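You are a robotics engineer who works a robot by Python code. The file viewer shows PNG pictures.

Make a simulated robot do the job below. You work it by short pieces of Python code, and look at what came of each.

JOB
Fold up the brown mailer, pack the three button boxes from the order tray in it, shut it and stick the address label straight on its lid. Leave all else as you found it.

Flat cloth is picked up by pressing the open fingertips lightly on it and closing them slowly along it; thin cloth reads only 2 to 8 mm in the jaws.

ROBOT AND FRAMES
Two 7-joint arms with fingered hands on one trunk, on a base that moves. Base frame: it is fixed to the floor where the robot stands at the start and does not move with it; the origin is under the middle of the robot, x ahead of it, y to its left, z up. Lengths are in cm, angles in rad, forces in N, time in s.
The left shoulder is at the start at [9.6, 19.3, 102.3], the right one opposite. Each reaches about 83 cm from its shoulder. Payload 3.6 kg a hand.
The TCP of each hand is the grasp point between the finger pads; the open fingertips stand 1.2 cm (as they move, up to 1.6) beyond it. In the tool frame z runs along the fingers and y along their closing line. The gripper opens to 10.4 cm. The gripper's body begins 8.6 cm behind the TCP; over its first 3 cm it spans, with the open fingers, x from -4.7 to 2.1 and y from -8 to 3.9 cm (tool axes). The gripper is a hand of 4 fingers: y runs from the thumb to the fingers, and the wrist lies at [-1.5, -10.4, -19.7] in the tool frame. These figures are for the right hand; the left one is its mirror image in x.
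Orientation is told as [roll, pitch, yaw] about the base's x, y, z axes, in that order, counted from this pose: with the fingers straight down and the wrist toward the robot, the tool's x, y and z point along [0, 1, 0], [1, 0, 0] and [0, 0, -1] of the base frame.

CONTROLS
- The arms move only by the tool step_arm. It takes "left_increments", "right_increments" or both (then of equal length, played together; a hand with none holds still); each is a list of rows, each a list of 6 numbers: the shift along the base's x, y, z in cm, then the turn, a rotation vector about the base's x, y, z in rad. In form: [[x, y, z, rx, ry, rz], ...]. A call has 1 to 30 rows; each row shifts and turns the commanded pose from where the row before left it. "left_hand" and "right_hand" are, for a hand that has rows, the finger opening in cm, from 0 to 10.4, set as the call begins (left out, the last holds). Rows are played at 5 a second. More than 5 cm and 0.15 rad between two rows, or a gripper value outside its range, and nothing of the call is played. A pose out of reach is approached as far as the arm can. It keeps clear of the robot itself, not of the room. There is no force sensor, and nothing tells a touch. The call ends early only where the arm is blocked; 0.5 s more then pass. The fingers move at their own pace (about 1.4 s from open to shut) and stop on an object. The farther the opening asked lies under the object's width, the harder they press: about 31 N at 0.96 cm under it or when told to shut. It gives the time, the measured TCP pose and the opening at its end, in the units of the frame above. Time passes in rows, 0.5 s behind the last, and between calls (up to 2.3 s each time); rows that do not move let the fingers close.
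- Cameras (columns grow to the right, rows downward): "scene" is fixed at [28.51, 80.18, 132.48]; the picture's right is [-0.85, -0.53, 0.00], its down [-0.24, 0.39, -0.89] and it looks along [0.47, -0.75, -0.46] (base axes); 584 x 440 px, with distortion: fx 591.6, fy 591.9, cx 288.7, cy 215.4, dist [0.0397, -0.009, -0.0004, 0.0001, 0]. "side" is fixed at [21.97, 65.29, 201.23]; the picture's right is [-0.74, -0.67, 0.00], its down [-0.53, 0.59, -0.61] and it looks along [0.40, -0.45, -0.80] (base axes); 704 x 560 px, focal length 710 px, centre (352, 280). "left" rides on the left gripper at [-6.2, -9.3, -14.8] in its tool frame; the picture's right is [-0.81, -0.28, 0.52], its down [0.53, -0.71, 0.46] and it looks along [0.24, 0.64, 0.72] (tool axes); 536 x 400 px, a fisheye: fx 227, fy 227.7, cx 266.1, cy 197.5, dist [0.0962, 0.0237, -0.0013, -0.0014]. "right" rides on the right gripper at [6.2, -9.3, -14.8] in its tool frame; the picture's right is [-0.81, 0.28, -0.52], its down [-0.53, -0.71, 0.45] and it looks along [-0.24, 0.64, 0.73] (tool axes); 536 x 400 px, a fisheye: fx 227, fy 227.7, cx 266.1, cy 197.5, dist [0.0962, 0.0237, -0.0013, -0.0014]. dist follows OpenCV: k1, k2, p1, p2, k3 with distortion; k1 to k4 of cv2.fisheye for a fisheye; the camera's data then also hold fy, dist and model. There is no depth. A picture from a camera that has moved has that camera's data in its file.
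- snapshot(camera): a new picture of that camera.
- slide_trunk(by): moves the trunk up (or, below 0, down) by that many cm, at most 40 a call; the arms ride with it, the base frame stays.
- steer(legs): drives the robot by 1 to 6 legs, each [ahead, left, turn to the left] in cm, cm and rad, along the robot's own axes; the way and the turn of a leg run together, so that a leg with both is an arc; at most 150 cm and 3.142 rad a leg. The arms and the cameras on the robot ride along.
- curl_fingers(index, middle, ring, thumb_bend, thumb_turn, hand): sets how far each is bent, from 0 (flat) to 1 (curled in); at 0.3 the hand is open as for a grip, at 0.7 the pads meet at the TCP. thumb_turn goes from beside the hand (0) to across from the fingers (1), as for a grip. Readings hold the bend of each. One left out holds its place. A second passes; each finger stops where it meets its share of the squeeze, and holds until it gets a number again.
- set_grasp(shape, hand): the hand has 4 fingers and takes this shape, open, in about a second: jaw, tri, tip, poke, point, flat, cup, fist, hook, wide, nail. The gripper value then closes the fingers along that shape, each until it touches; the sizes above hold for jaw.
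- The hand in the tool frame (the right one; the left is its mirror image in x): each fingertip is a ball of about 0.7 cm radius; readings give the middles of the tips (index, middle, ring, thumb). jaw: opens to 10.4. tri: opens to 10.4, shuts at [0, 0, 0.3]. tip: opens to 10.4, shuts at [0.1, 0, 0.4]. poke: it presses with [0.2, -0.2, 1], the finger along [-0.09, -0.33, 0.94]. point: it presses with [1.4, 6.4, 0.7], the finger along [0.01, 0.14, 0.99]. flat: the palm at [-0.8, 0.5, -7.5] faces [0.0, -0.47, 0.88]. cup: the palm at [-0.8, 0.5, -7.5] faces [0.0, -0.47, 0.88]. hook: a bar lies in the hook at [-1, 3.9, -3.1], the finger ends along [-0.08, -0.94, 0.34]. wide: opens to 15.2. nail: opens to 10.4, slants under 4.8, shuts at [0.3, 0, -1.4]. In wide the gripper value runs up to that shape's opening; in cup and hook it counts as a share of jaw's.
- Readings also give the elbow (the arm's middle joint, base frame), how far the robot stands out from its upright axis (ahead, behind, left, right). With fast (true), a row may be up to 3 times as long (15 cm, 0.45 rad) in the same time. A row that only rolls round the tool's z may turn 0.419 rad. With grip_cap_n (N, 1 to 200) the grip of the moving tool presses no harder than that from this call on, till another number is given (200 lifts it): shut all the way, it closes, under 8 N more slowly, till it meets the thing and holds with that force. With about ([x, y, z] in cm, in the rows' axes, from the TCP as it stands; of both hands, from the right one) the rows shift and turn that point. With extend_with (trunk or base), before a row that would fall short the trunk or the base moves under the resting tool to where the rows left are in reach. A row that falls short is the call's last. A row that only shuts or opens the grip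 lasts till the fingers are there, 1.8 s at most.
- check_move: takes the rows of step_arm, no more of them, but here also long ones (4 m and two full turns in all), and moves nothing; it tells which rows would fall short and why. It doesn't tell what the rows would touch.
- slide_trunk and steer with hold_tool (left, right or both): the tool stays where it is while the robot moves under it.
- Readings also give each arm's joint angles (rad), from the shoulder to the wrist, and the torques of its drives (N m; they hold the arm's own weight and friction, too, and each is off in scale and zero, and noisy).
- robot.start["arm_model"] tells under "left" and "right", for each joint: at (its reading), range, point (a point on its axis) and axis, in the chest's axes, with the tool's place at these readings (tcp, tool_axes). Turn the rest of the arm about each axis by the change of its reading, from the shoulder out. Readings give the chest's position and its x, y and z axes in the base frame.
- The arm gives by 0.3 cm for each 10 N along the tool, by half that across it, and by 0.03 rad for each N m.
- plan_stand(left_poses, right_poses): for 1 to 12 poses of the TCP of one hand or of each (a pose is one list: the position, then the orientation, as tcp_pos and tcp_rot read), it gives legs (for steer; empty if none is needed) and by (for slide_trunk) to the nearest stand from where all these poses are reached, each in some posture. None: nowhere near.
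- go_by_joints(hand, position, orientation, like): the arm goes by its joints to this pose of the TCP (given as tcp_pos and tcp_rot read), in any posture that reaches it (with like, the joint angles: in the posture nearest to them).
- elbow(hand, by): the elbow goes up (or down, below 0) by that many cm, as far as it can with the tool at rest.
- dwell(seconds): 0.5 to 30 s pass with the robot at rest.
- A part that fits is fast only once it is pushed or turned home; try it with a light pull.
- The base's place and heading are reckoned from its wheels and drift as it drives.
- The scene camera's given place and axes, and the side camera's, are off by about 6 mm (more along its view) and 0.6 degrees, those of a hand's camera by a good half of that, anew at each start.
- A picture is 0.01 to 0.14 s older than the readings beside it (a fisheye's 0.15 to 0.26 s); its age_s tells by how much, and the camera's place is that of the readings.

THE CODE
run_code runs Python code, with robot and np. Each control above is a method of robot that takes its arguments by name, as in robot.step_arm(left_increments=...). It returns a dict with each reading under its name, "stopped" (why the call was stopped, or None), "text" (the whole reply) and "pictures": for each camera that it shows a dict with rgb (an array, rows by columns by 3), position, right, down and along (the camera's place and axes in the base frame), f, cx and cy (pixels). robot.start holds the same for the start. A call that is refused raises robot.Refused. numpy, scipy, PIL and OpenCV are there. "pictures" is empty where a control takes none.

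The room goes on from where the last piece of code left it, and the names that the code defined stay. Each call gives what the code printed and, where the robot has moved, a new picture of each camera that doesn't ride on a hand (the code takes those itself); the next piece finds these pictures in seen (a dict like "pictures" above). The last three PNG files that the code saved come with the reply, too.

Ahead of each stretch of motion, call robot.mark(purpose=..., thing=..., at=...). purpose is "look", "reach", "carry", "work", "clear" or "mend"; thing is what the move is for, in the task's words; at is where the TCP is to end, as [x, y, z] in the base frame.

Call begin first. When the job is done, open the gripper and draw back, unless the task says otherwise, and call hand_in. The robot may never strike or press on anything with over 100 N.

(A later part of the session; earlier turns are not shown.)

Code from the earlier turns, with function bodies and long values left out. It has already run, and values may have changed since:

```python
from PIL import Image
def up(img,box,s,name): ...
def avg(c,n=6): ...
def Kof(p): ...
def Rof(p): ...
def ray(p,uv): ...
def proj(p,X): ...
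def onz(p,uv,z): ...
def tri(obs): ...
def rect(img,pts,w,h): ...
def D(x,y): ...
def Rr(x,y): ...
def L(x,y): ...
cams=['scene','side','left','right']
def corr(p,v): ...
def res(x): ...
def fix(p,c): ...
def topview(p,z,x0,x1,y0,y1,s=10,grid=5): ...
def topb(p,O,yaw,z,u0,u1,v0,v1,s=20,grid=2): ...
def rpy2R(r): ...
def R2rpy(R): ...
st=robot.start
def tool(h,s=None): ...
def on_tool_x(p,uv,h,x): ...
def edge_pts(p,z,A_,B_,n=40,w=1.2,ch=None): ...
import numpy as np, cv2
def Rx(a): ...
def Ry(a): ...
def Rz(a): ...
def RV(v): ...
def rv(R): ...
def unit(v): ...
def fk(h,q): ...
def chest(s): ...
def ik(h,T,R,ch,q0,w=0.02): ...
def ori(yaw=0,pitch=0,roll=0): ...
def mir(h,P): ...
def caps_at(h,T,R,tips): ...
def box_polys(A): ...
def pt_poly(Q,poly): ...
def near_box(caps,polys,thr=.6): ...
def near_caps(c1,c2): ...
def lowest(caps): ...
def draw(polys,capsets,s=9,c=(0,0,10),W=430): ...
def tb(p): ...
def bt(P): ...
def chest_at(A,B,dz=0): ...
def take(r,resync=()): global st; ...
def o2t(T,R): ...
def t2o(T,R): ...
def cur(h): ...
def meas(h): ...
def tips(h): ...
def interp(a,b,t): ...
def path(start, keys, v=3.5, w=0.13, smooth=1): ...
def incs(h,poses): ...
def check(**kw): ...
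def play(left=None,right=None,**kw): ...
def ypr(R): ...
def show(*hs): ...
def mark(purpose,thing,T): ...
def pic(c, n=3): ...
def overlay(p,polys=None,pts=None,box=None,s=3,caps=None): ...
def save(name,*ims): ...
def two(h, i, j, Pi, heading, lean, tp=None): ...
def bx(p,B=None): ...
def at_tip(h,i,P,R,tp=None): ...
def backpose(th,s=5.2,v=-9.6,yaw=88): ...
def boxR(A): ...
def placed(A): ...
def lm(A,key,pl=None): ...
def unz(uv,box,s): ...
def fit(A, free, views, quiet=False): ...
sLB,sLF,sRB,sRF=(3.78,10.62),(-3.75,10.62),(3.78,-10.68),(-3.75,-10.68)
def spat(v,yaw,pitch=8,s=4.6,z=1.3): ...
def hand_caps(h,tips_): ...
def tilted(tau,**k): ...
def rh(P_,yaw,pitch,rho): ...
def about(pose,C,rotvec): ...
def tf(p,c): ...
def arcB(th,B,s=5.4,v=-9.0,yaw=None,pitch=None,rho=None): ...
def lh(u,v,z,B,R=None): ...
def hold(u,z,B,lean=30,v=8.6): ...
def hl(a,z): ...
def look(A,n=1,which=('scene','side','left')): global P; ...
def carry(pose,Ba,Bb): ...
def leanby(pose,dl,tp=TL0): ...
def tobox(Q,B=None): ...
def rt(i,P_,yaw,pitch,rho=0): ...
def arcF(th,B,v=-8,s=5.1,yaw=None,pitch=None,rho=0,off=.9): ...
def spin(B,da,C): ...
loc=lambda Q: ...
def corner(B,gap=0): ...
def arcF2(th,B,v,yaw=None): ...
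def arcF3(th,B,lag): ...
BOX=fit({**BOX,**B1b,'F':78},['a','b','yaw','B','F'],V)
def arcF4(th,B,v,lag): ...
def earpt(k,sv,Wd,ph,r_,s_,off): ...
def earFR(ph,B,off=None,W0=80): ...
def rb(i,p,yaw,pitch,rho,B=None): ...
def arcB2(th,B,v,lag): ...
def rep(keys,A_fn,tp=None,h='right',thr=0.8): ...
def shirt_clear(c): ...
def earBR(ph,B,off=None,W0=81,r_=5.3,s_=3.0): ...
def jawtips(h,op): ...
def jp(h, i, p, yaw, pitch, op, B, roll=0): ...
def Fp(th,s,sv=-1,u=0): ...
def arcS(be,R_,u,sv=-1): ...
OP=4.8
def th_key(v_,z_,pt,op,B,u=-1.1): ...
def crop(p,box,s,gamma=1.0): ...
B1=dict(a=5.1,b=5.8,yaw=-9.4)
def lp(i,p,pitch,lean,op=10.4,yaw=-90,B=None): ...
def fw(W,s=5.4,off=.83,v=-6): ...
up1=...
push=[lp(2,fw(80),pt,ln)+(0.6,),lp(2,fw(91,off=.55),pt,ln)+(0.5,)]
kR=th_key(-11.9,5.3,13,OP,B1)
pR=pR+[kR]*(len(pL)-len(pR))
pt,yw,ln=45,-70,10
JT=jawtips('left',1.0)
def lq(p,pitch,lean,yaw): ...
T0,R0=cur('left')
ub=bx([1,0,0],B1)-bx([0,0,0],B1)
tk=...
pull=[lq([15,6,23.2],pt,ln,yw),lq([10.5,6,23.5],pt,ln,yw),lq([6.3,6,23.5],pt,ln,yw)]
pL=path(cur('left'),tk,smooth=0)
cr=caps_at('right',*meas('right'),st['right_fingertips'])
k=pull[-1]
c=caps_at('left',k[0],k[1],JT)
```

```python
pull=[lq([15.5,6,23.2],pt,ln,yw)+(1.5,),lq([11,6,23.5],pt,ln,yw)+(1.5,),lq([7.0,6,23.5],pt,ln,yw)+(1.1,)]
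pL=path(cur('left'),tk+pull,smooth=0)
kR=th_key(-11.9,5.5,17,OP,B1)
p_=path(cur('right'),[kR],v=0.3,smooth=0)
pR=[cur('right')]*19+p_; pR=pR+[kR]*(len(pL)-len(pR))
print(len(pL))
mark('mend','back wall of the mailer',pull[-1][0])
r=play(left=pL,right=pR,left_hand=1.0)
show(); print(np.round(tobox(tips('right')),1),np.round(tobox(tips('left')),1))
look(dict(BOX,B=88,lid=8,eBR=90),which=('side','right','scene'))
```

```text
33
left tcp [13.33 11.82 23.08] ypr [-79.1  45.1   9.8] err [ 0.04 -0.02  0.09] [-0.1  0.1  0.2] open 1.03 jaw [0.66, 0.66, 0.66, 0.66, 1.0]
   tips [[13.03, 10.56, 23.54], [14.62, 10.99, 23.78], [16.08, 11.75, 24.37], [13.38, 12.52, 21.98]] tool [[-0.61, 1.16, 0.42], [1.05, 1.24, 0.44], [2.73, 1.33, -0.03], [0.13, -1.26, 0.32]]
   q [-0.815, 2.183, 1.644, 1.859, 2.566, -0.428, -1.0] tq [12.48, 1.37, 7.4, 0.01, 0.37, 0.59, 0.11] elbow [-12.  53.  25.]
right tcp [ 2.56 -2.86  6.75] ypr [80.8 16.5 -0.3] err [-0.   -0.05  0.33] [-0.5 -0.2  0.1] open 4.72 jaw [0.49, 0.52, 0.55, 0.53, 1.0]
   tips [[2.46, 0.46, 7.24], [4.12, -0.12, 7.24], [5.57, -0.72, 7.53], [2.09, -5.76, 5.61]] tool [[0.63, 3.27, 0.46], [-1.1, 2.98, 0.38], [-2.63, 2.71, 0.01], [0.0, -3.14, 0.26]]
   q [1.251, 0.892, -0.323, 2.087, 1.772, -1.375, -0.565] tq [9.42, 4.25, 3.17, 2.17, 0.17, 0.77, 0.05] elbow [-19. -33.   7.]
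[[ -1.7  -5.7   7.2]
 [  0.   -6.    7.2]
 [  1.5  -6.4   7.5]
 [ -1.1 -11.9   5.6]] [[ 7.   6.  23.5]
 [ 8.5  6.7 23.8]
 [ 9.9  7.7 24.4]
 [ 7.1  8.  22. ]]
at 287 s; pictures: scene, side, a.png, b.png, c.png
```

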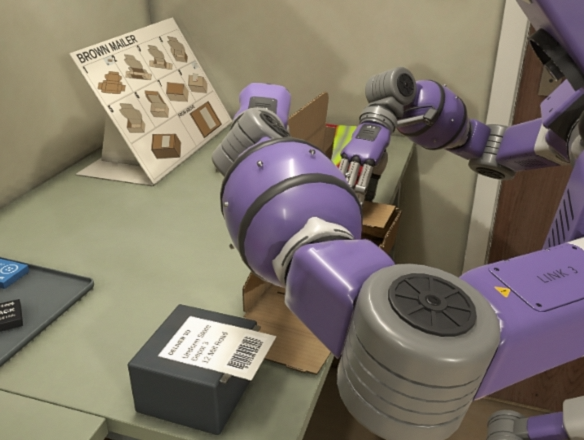

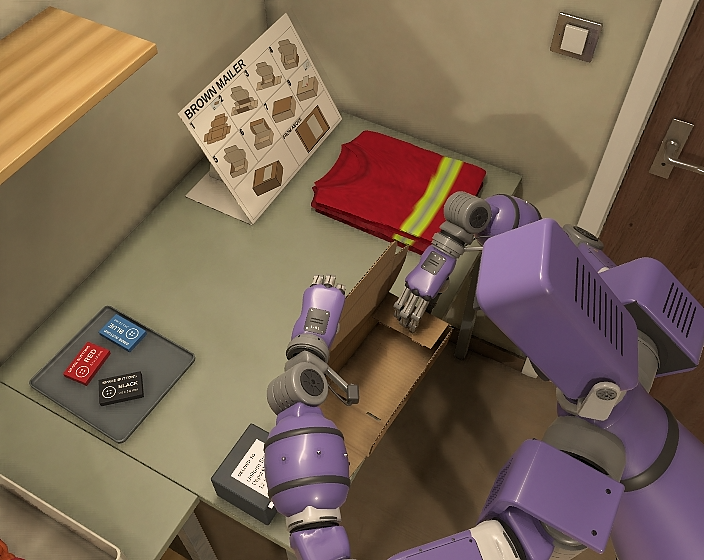

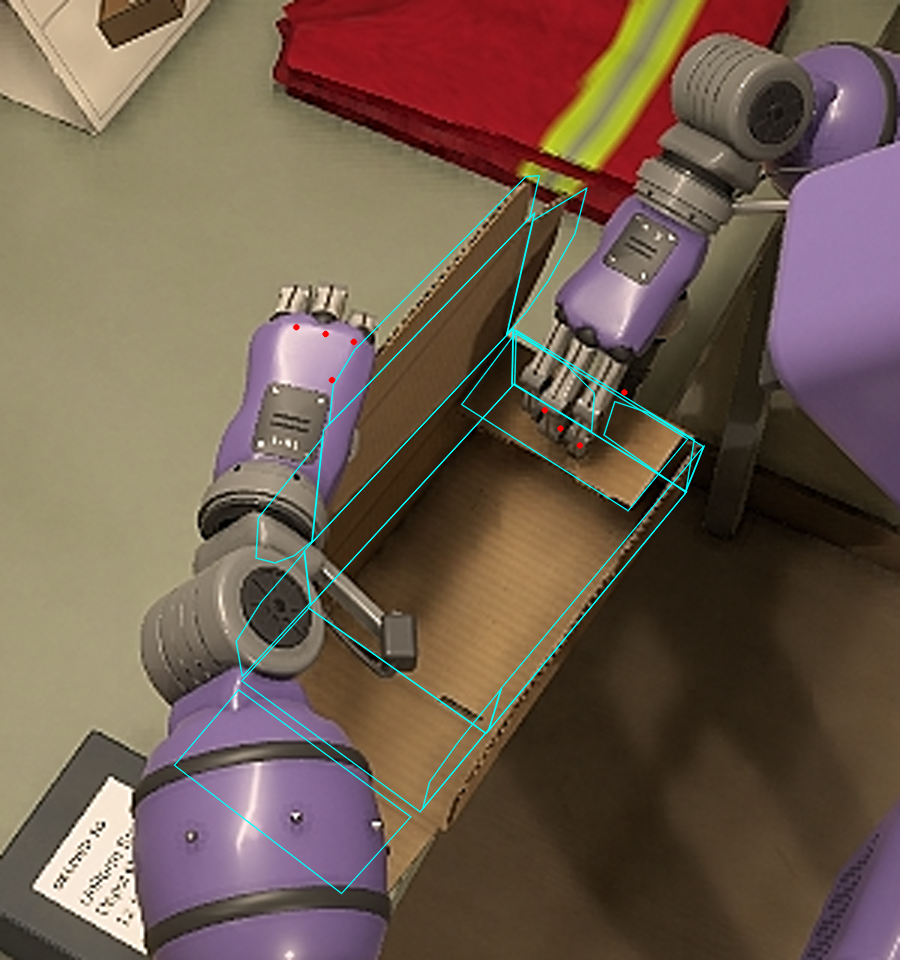

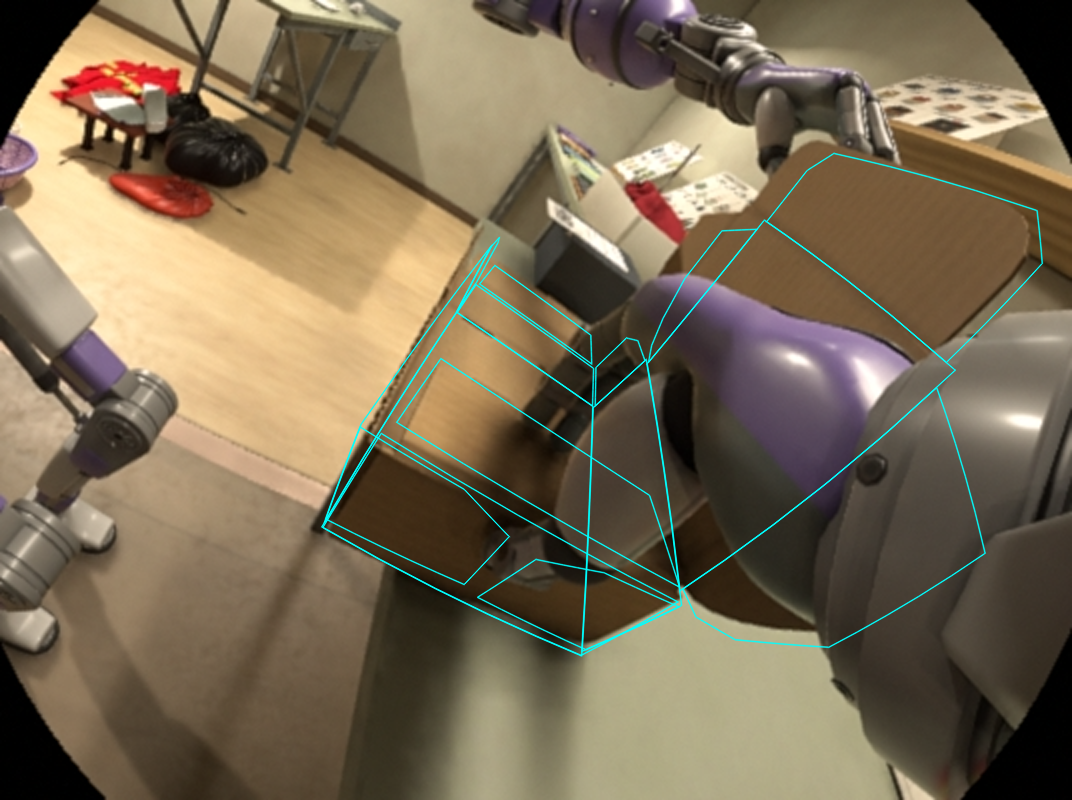

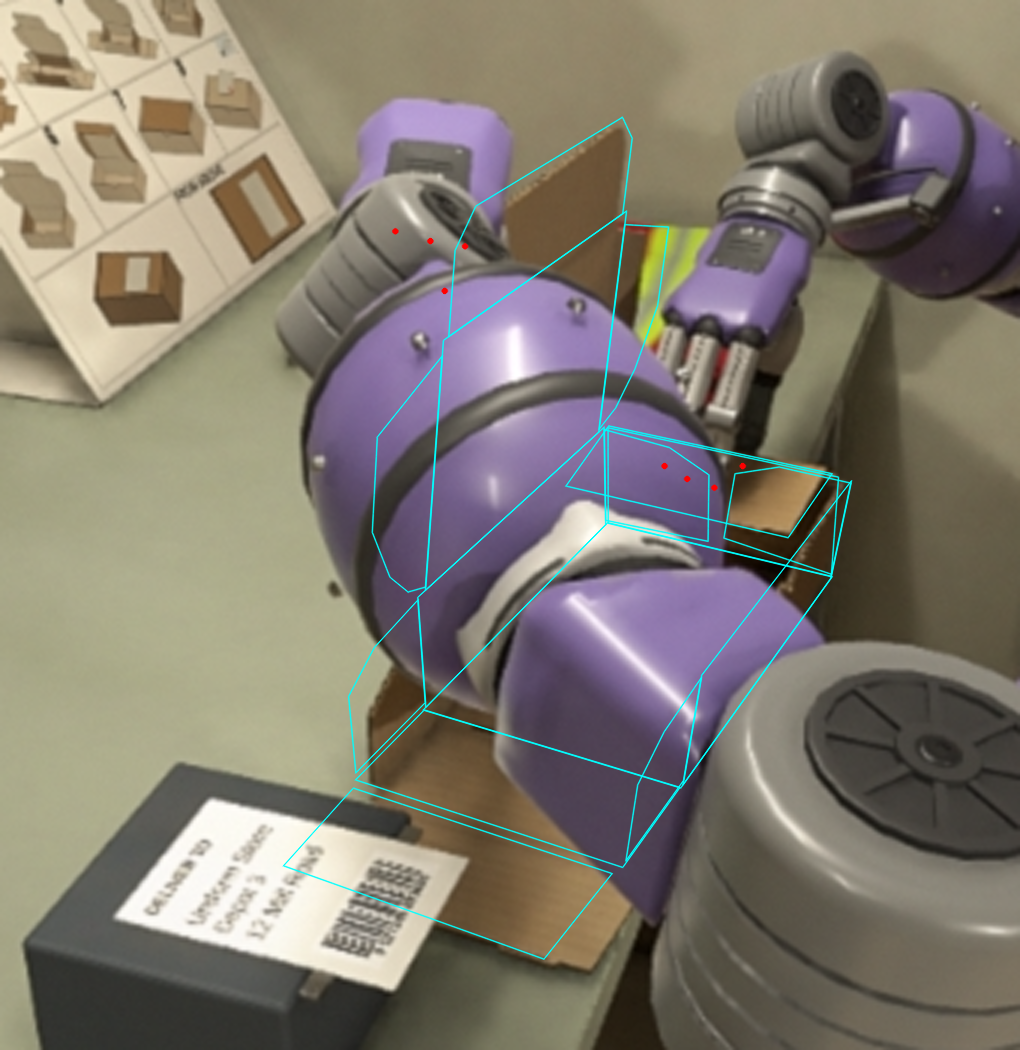

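```python
P={c:pic(c,2) for c in cams}
Image.fromarray(crop(P['right'],(145,150,365,345),5,0.6)).save('a.png')
Image.fromarray(crop(P['left'],(0,0,536,400),2,0.7)).save('b.png')
Image.fromarray(crop(P['side'],(330,275,470,470),6,0.7)).save('c.png')
```

```text
at 287 s; pictures: a.png, b.png, c.png
```

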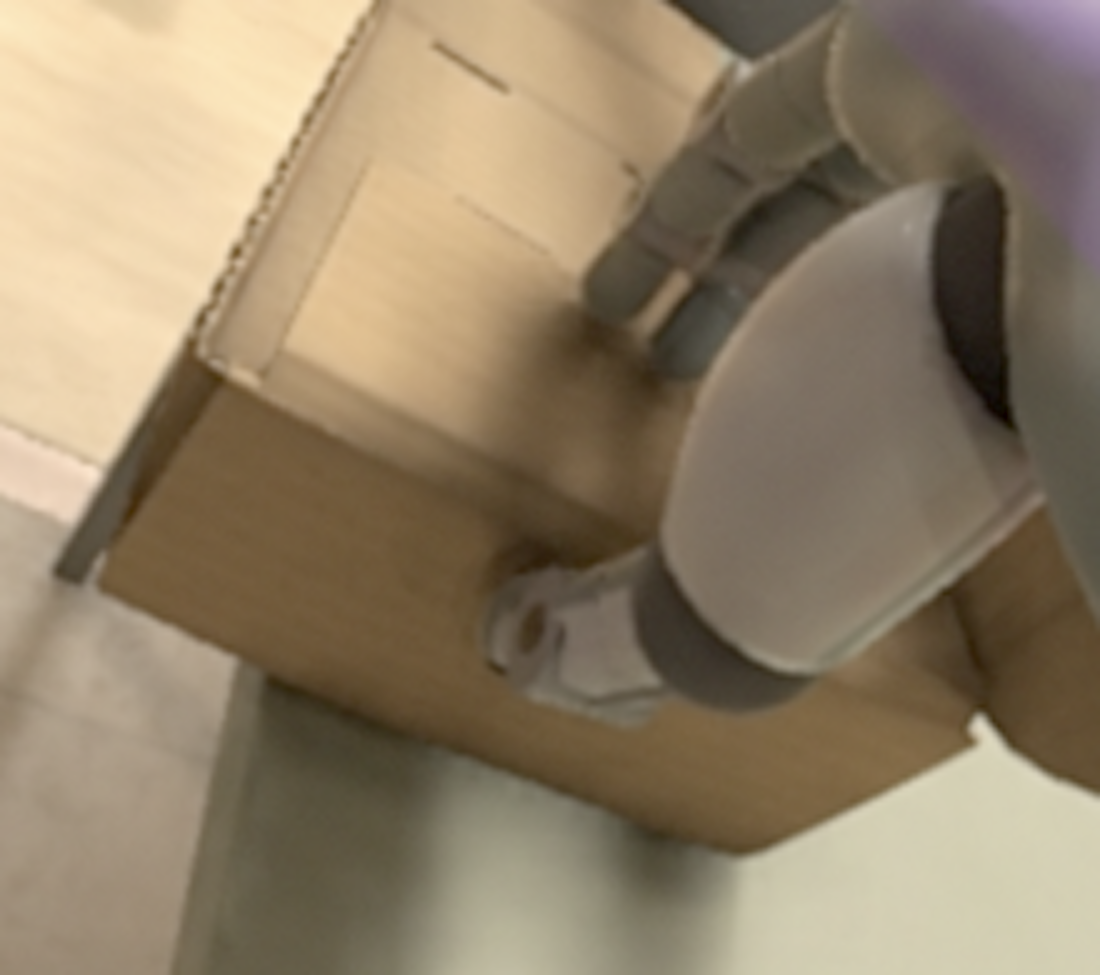

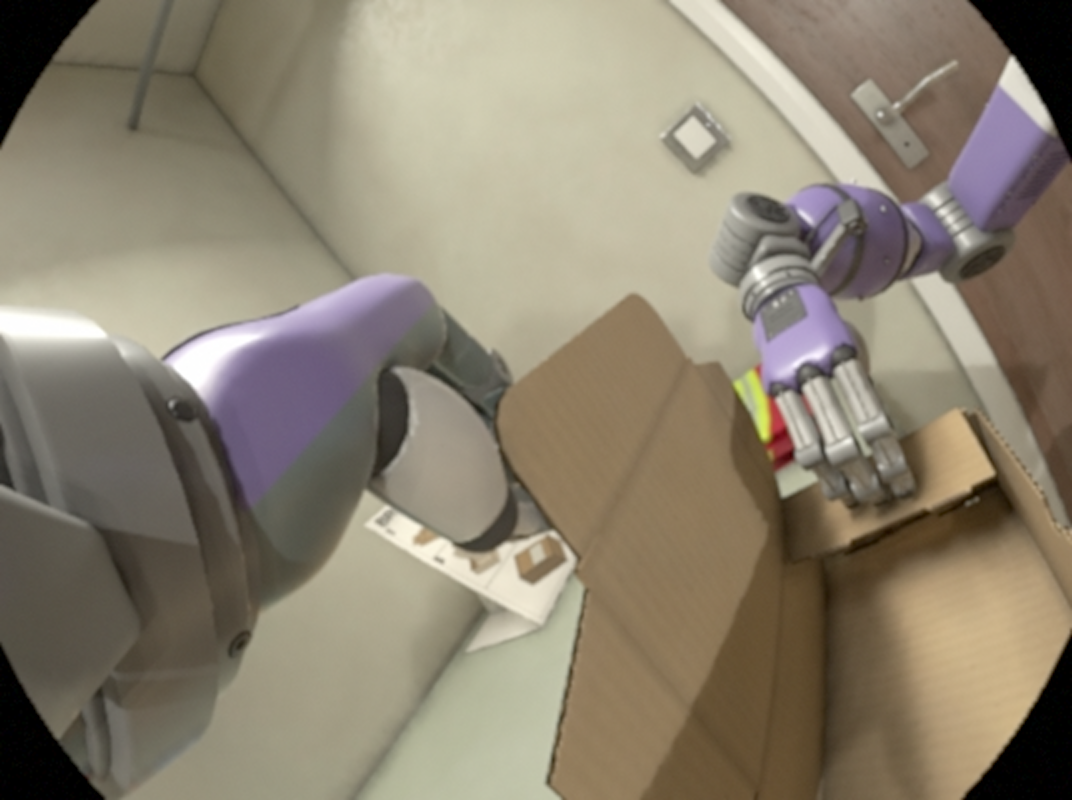

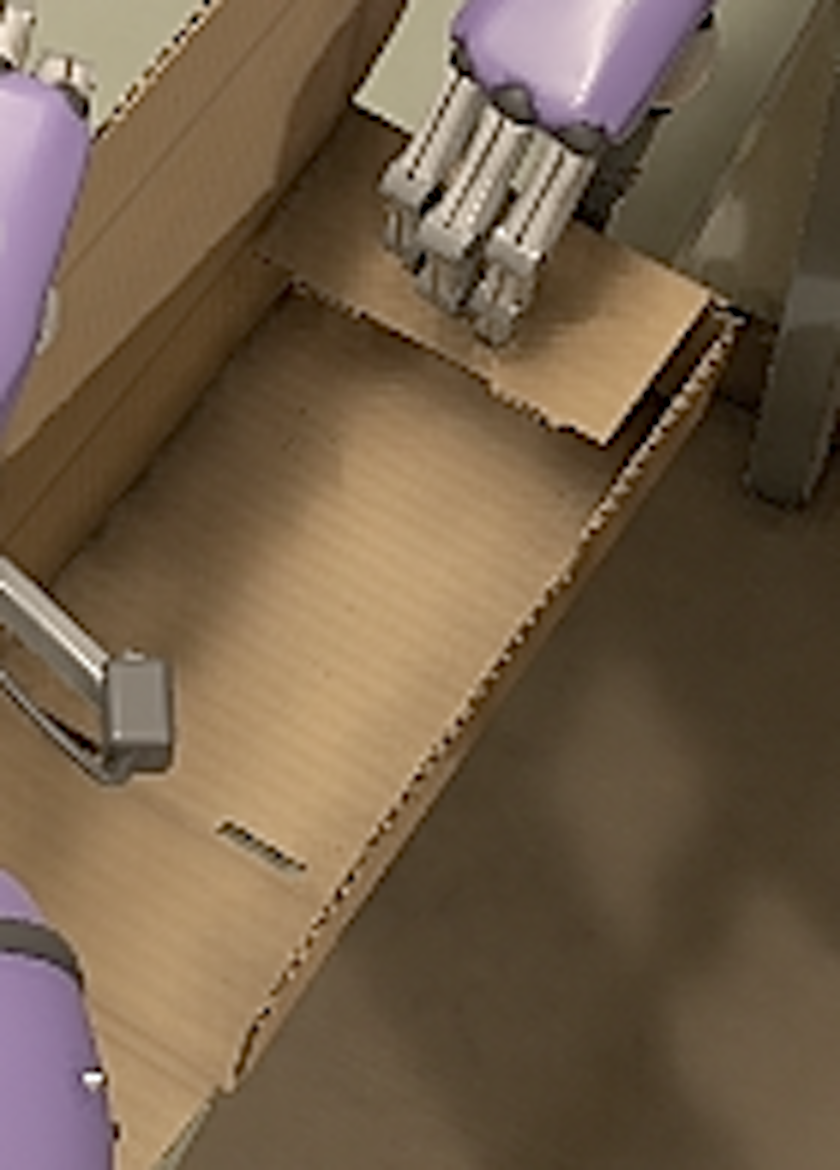

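```python
V=[(P['right'],(145,150),5,[(('base',0),(100,585)),(('F',1),(195,343)),(('oR',1),(222,375)),(('iR',1),(372,158)),(('base',1),(745,855)),(('oR',2),(977,743)),(sLF,(470,67))]),
   (P['side'],(330,275),6,[(('iR',2),(255,252)),(('iR',1),(605,443)),(('F',1),(738,318)),(sLF,(262,846)),(('eFL',4),(228,1090)),(('B',1),(358,100))]),
   (P['left'],(0,0),2,[(('iR',1),(997,476)),(('iR',2),(792,562)),(('F',1),(978,413)),(('dL',2),(550,785)),(('dL',1),(586,592)),(('dR',2),(720,363))])]
A=fit(dict(BOX,B=88,lid=8,eBR=90),['a','b','yaw','B','F','oR','iR','lid','dL','dR'],V)
print(np.round(tobox(tips('right'),A),2))
pl=placed(A)
for k in ['oR','iR']: print(k,np.round(tobox(pl[k],A),2).tolist())
save('a.png',overlay(P['right'],pl,tips('right'),(145,150,365,345),5))
```

```text
{'a': 4.81, 'b': 6.29, 'yaw': -5.44, 'B': 93.16, 'F': 83.78, 'oR': 88.68, 'iR': 101.09, 'lid': 0.08, 'dL': 1.55, 'dR': 3.11} res cm [0.1 0.2 0.3 0.1 0.  0.1 0.3 0.1 0.1 0.2 0.1 0.5 0.3 0.2 0.1 0.7 0.2 0.
 0.5]
[[ -1.78  -6.03   7.24]
 [ -0.08  -6.44   7.24]
 [  1.42  -6.91   7.53]
 [ -1.56 -12.26   5.61]]
oR [[-7.1, -11.2, 0.15], [-7.1, -11.35, 6.75], [7.1, -11.35, 6.75], [7.1, -11.2, 0.15]]
iR [[-6.85, -10.9, 7.14], [-6.6, -4.69, 6.07], [6.6, -4.69, 6.07], [6.85, -10.9, 7.14]]
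at 287 s; pictures: a.png
```

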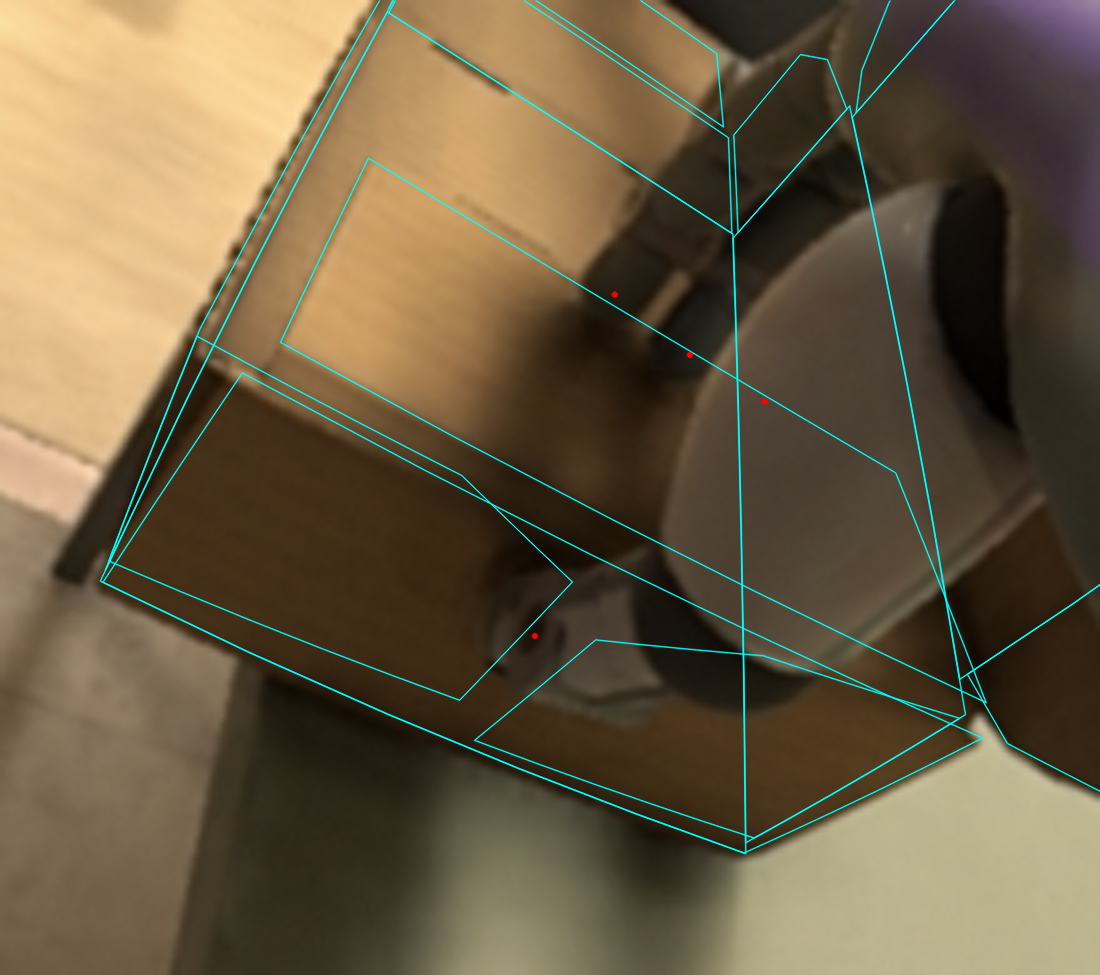

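```python
B1=dict(a=4.81,b=6.29,yaw=-5.5); BOX.update(B1); BOX.update(B=90,F=85,lid=2,oR=90,eBR=90,eFR=90,dR=3)
ks=[th_key(-12.1,5.3,11,OP,B1,u=-1.4),th_key(-12.0,4.8,3,OP,B1,u=-1.4)]
pR=path(cur('right'),ks,v=0.6,w=0.045,smooth=0)
T0,R0=cur('left'); ub=bx([1,0,0],B1)-bx([0,0,0],B1)
pL=path(cur('left'),[(T0+0.4*ub,R0)],v=0.2,smooth=0); pL=pL+[pL[-1]]*(len(pR)-len(pL))
mark('work','right inner wall of the mailer',ks[-1][0])
r=play(left=pL,right=pR)
show('right'); print(np.round(tobox(tips('right')),1)); print(r['stopped'],[l for l in r['text'].split('\n') if not l.startswith(('left_','right_'))])
look(dict(BOX,iR=120),which=('side','right','left'))
```

```text
right tcp [ 2.62 -2.3   5.29] ypr [84.5  2.5 -0.2] err [0.05 0.05 0.32] [-0.6 -0.2 -0.1] open 4.75 jaw [0.49, 0.53, 0.55, 0.53, 1.0]
   tips [[2.31, 1.03, 4.97], [4.0, 0.57, 5.04], [5.5, 0.14, 5.41], [2.38, -5.51, 4.84]] tool [[0.63, 3.27, 0.46], [-1.1, 2.98, 0.38], [-2.63, 2.71, 0.01], [-0.07, -3.23, 0.31]]
   q [1.454, 0.815, -0.524, 2.066, 1.644, -1.562, -0.475] tq [10.33, 1.64, 2.93, 2.0, 0.12, 0.72, 0.09] elbow [-15. -31.   9.]
[[ -2.   -5.5   5. ]
 [ -0.3  -5.8   5. ]
 [  1.3  -6.1   5.4]
 [ -1.3 -12.    4.8]]
None ['time_s: 288.5', "left joints allow a turn about the tool's z of: [1.222, -0.873]", "right joints allow a turn about the tool's z of: [2.967, -2.793]", 'trunk travel left (down, up): [-25.6, 28.0]', 'robot x, y, heading: [18.14, 0.35, 0.224]', 'stands out: [59.5, 29.1, 49.7, 48.8]', 'chest position: [25.88, 2.08, 104.07]', 'chest axes: [[0.7841, 0.178, -0.5945], [-0.2213, 0.9752, 0.0], [0.5798, 0.1316, 0.8041]]']
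at 289 s; pictures: scene, side, a.png, b.png, c.png
```

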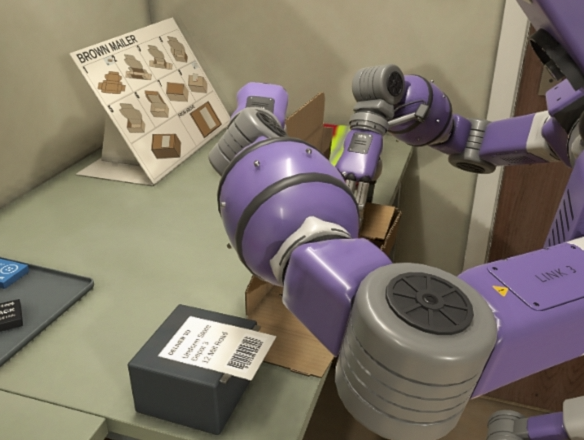

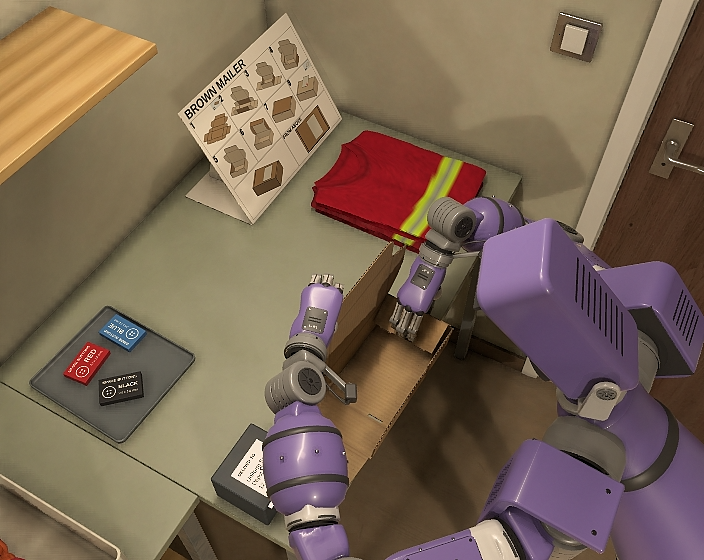

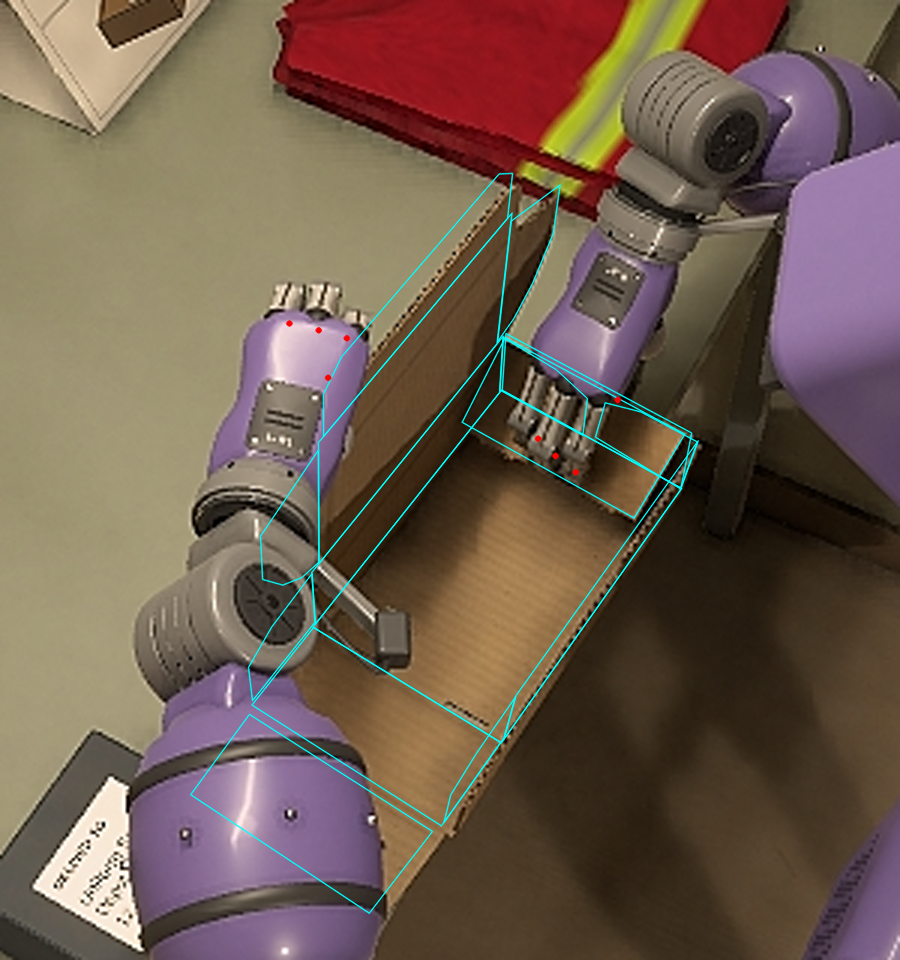

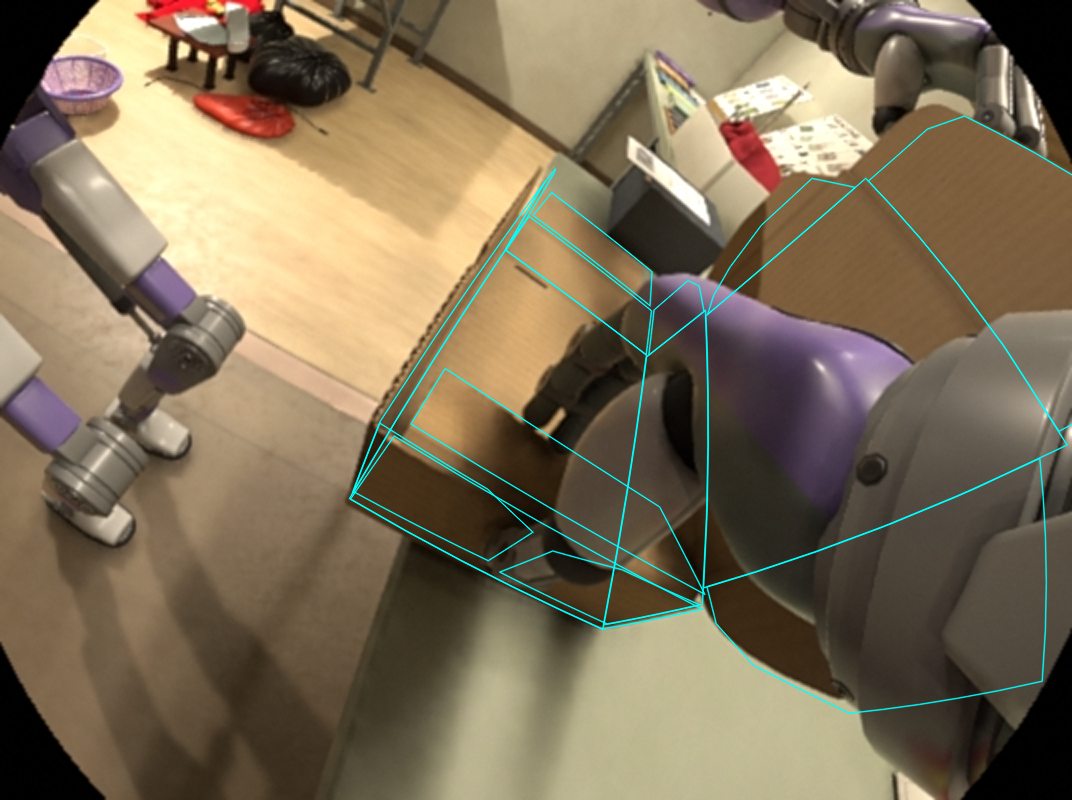

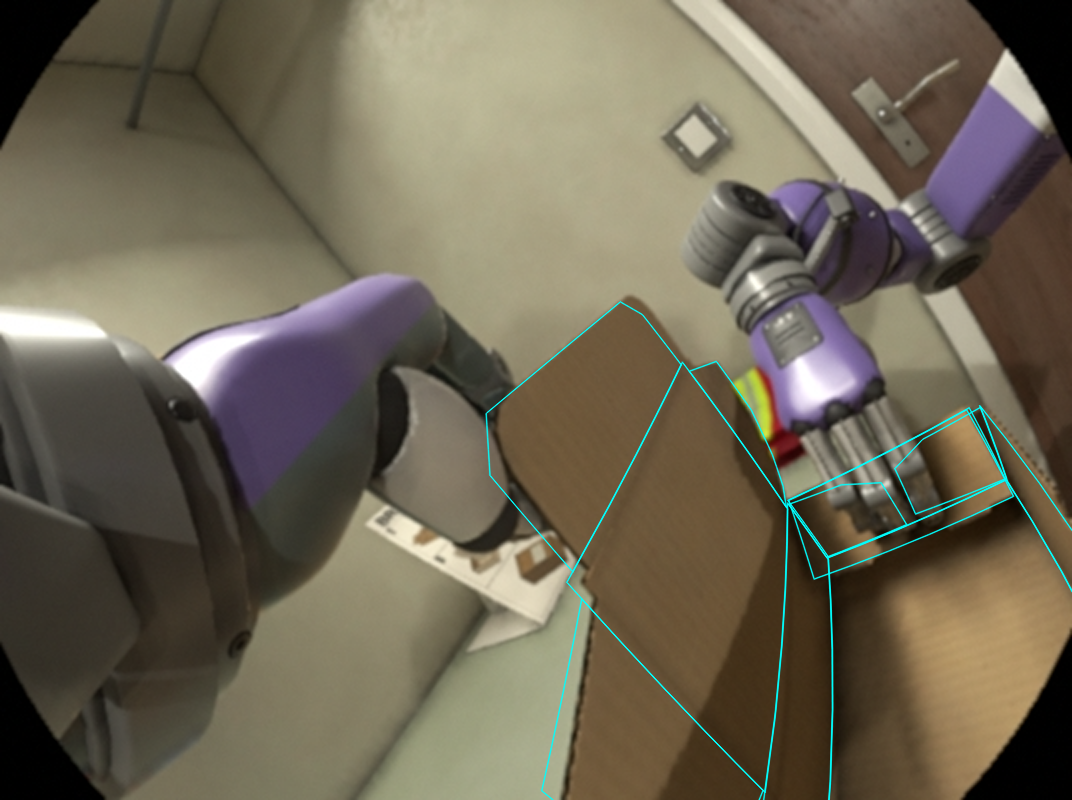

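```python
ks=[th_key(-12.05,4.5,0,2.8,B1,u=-1.4)+(0.6,),th_key(-12.05,3.9,-5,2.8,B1,u=-1.4)+(0.4,)]
pR=path(cur('right'),ks,v=0.6,w=0.06,smooth=0); print(len(pR))
r=play(right=pR,right_hand=2.8)
def extra(r): return r['stopped'],[l for l in r['text'].split('\n') if not l.startswith(('left','right','trunk','robot x','stands','chest'))]
show('right'); print(np.round(tobox(tips('right')),1)); print(extra(r))
look(dict(BOX,iR=150),which=('side','right','left'))
```

```text
4
right tcp [ 2.5  -3.34  4.04] ypr [84.6 -5.5 -0.4] err [0.03 0.02 0.33] [-0.5 -0.3  0.1] open 3.69 jaw [0.56, 0.57, 0.58, 0.57, 1.0]
   tips [[2.15, -0.86, 3.55], [3.85, -0.98, 3.51], [5.34, -1.3, 3.83], [2.31, -5.47, 4.02]] tool [[0.58, 2.48, 0.25], [-1.12, 2.52, 0.3], [-2.64, 2.31, 0.01], [-0.01, -2.12, 0.23]]
   q [1.511, 0.801, -0.602, 2.07, 1.571, -1.648, -0.435] tq [10.54, 1.47, 3.01, 2.28, 0.24, 0.6, 0.07] elbow [-13. -31.  10.]
[[ -2.   -7.4   3.6]
 [ -0.3  -7.3   3.5]
 [  1.3  -7.5   3.8]
 [ -1.4 -11.9   4. ]]
(None, ['time_s: 289.8'])
at 291 s; pictures: scene, side, a.png, b.png, c.png
```

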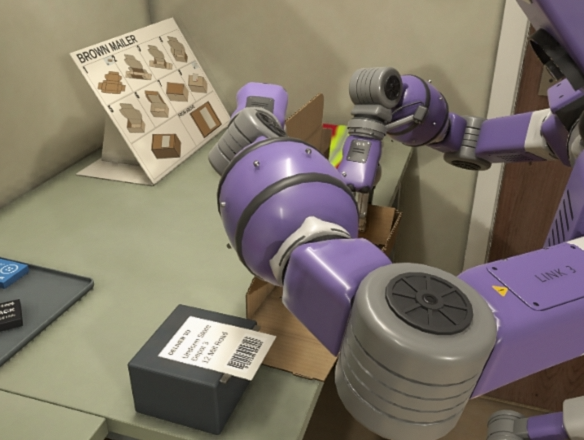

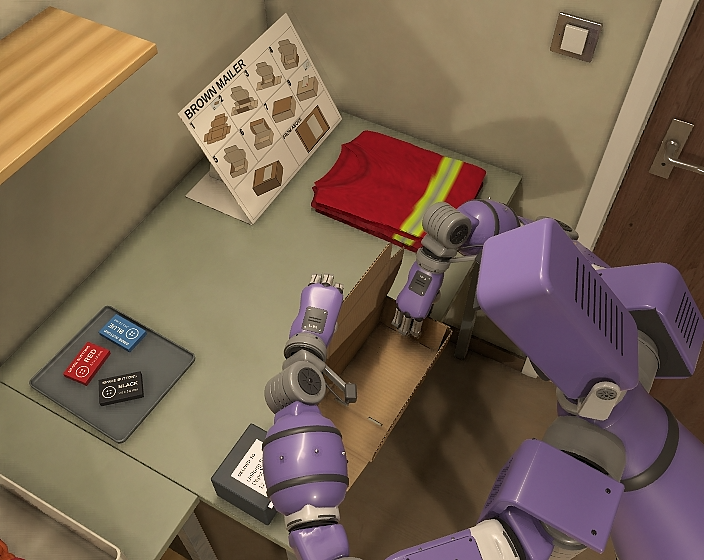

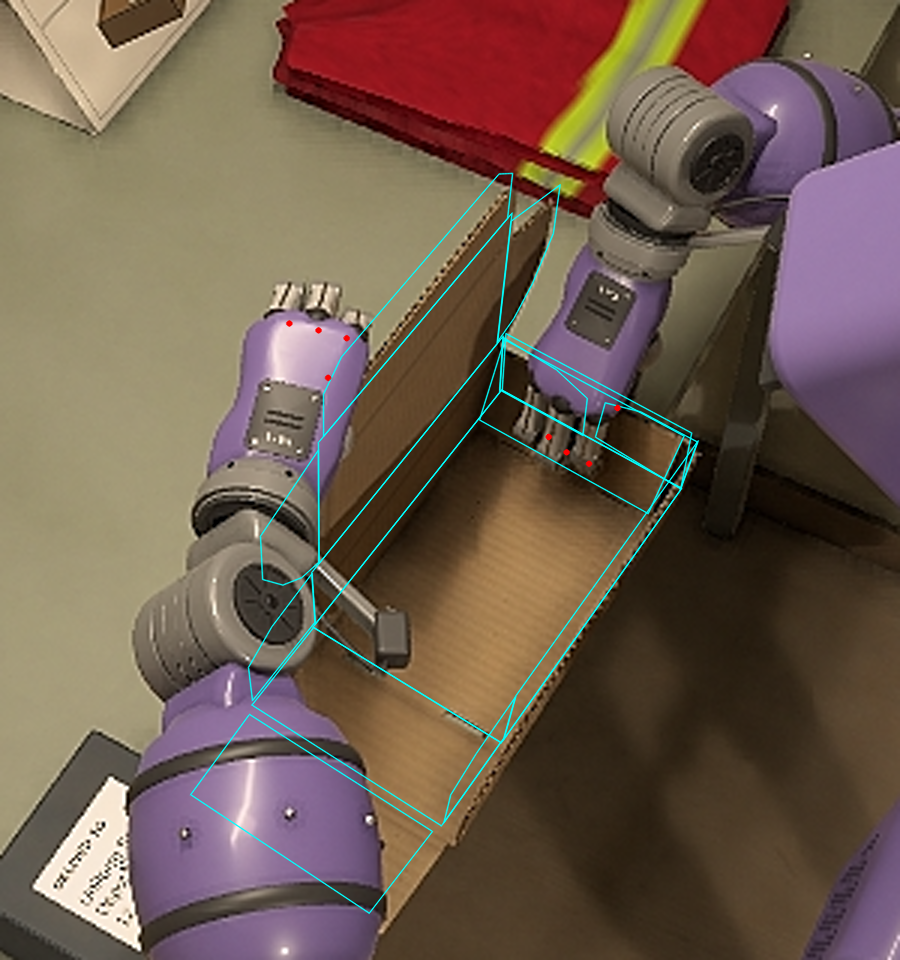

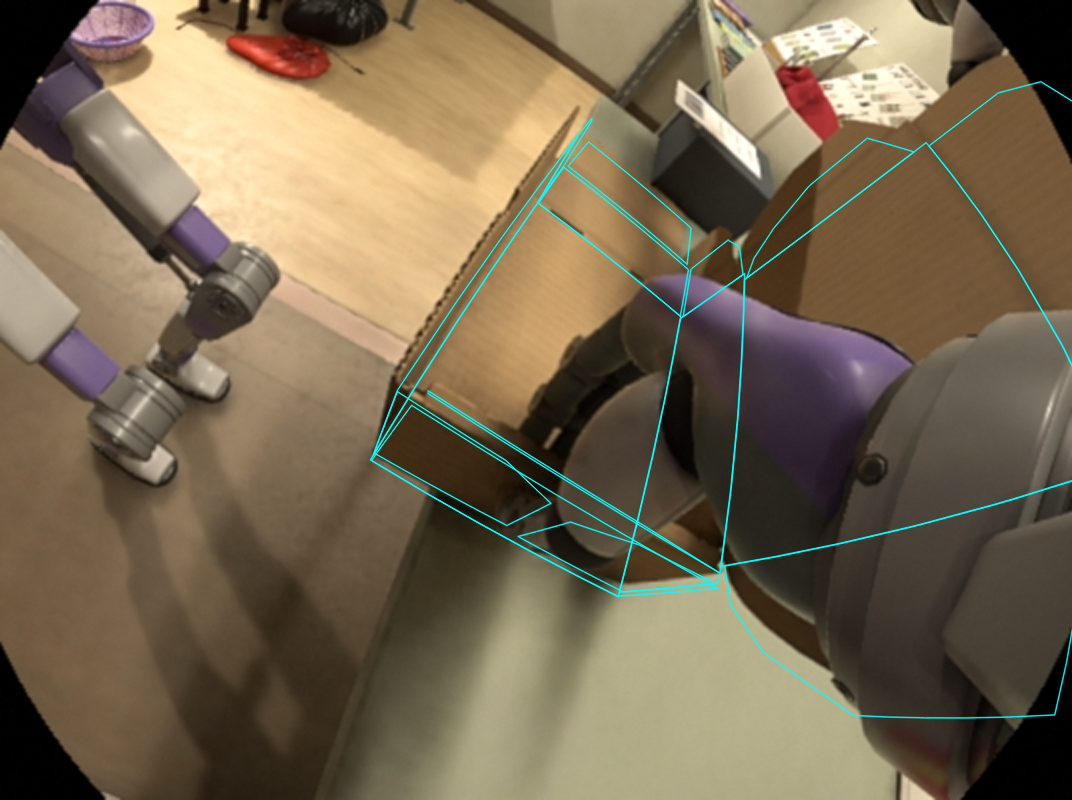

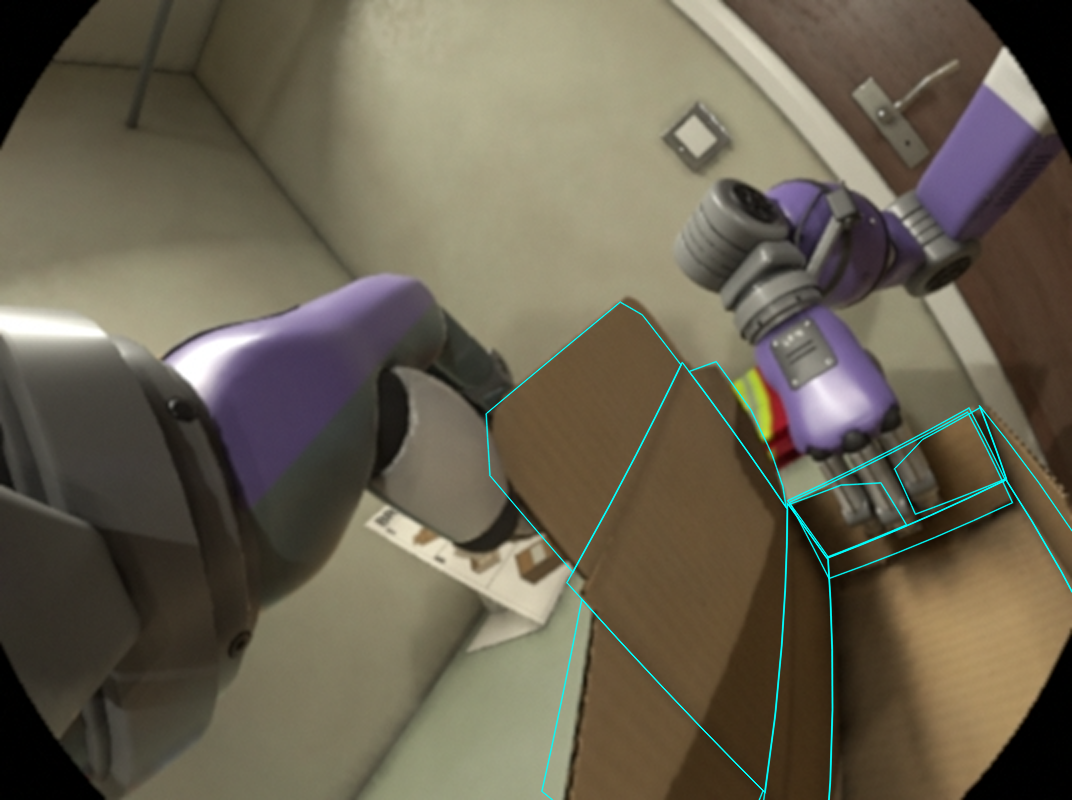

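```python
B1=dict(a=4.72,b=6.65,yaw=-5.1); BOX.update(B1)
def tcpk(p,yaw,pitch,B,roll=0): return bx(p,B),ori(yaw+B['yaw'],pitch,roll)
k=tcpk([-1.3,-10.8,3.3],90,-5,B1)
pR=path(cur('right'),[k],v=0.4,smooth=0)+[k]*4; print(len(pR))
r=play(right=pR,right_hand=0.0)
show('right'); print(np.round(tobox(tips('right')),1)); print(extra(r))
look(dict(BOX,iR=180),which=('side','right','left'))
```

```text
6
right tcp [ 2.37 -3.95  3.71] ypr [85.3 -5.3 -0.2] err [-0.1   0.04  0.41] [-0.3 -0.1  0.4] open 1.44 jaw [0.68, 0.66, 0.66, 0.66, 1.0]
   tips [[1.91, -2.71, 3.42], [3.59, -2.75, 3.29], [5.2, -2.81, 3.56], [2.25, -4.74, 3.71]] tool [[0.56, 1.22, 0.18], [-1.12, 1.33, 0.3], [-2.73, 1.37, 0.03], [0.06, -0.79, 0.08]]
   q [1.497, 0.817, -0.592, 2.061, 1.587, -1.646, -0.468] tq [9.48, 1.21, 2.23, 1.69, -0.21, 0.69, 0.02] elbow [-14. -31.   9.]
[[ -2.   -9.6   3.4]
 [ -0.3  -9.5   3.3]
 [  1.3  -9.4   3.6]
 [ -1.5 -11.6   3.7]]
(None, ['time_s: 292.4'])
at 292 s; pictures: scene, side, a.png, b.png, c.png
```

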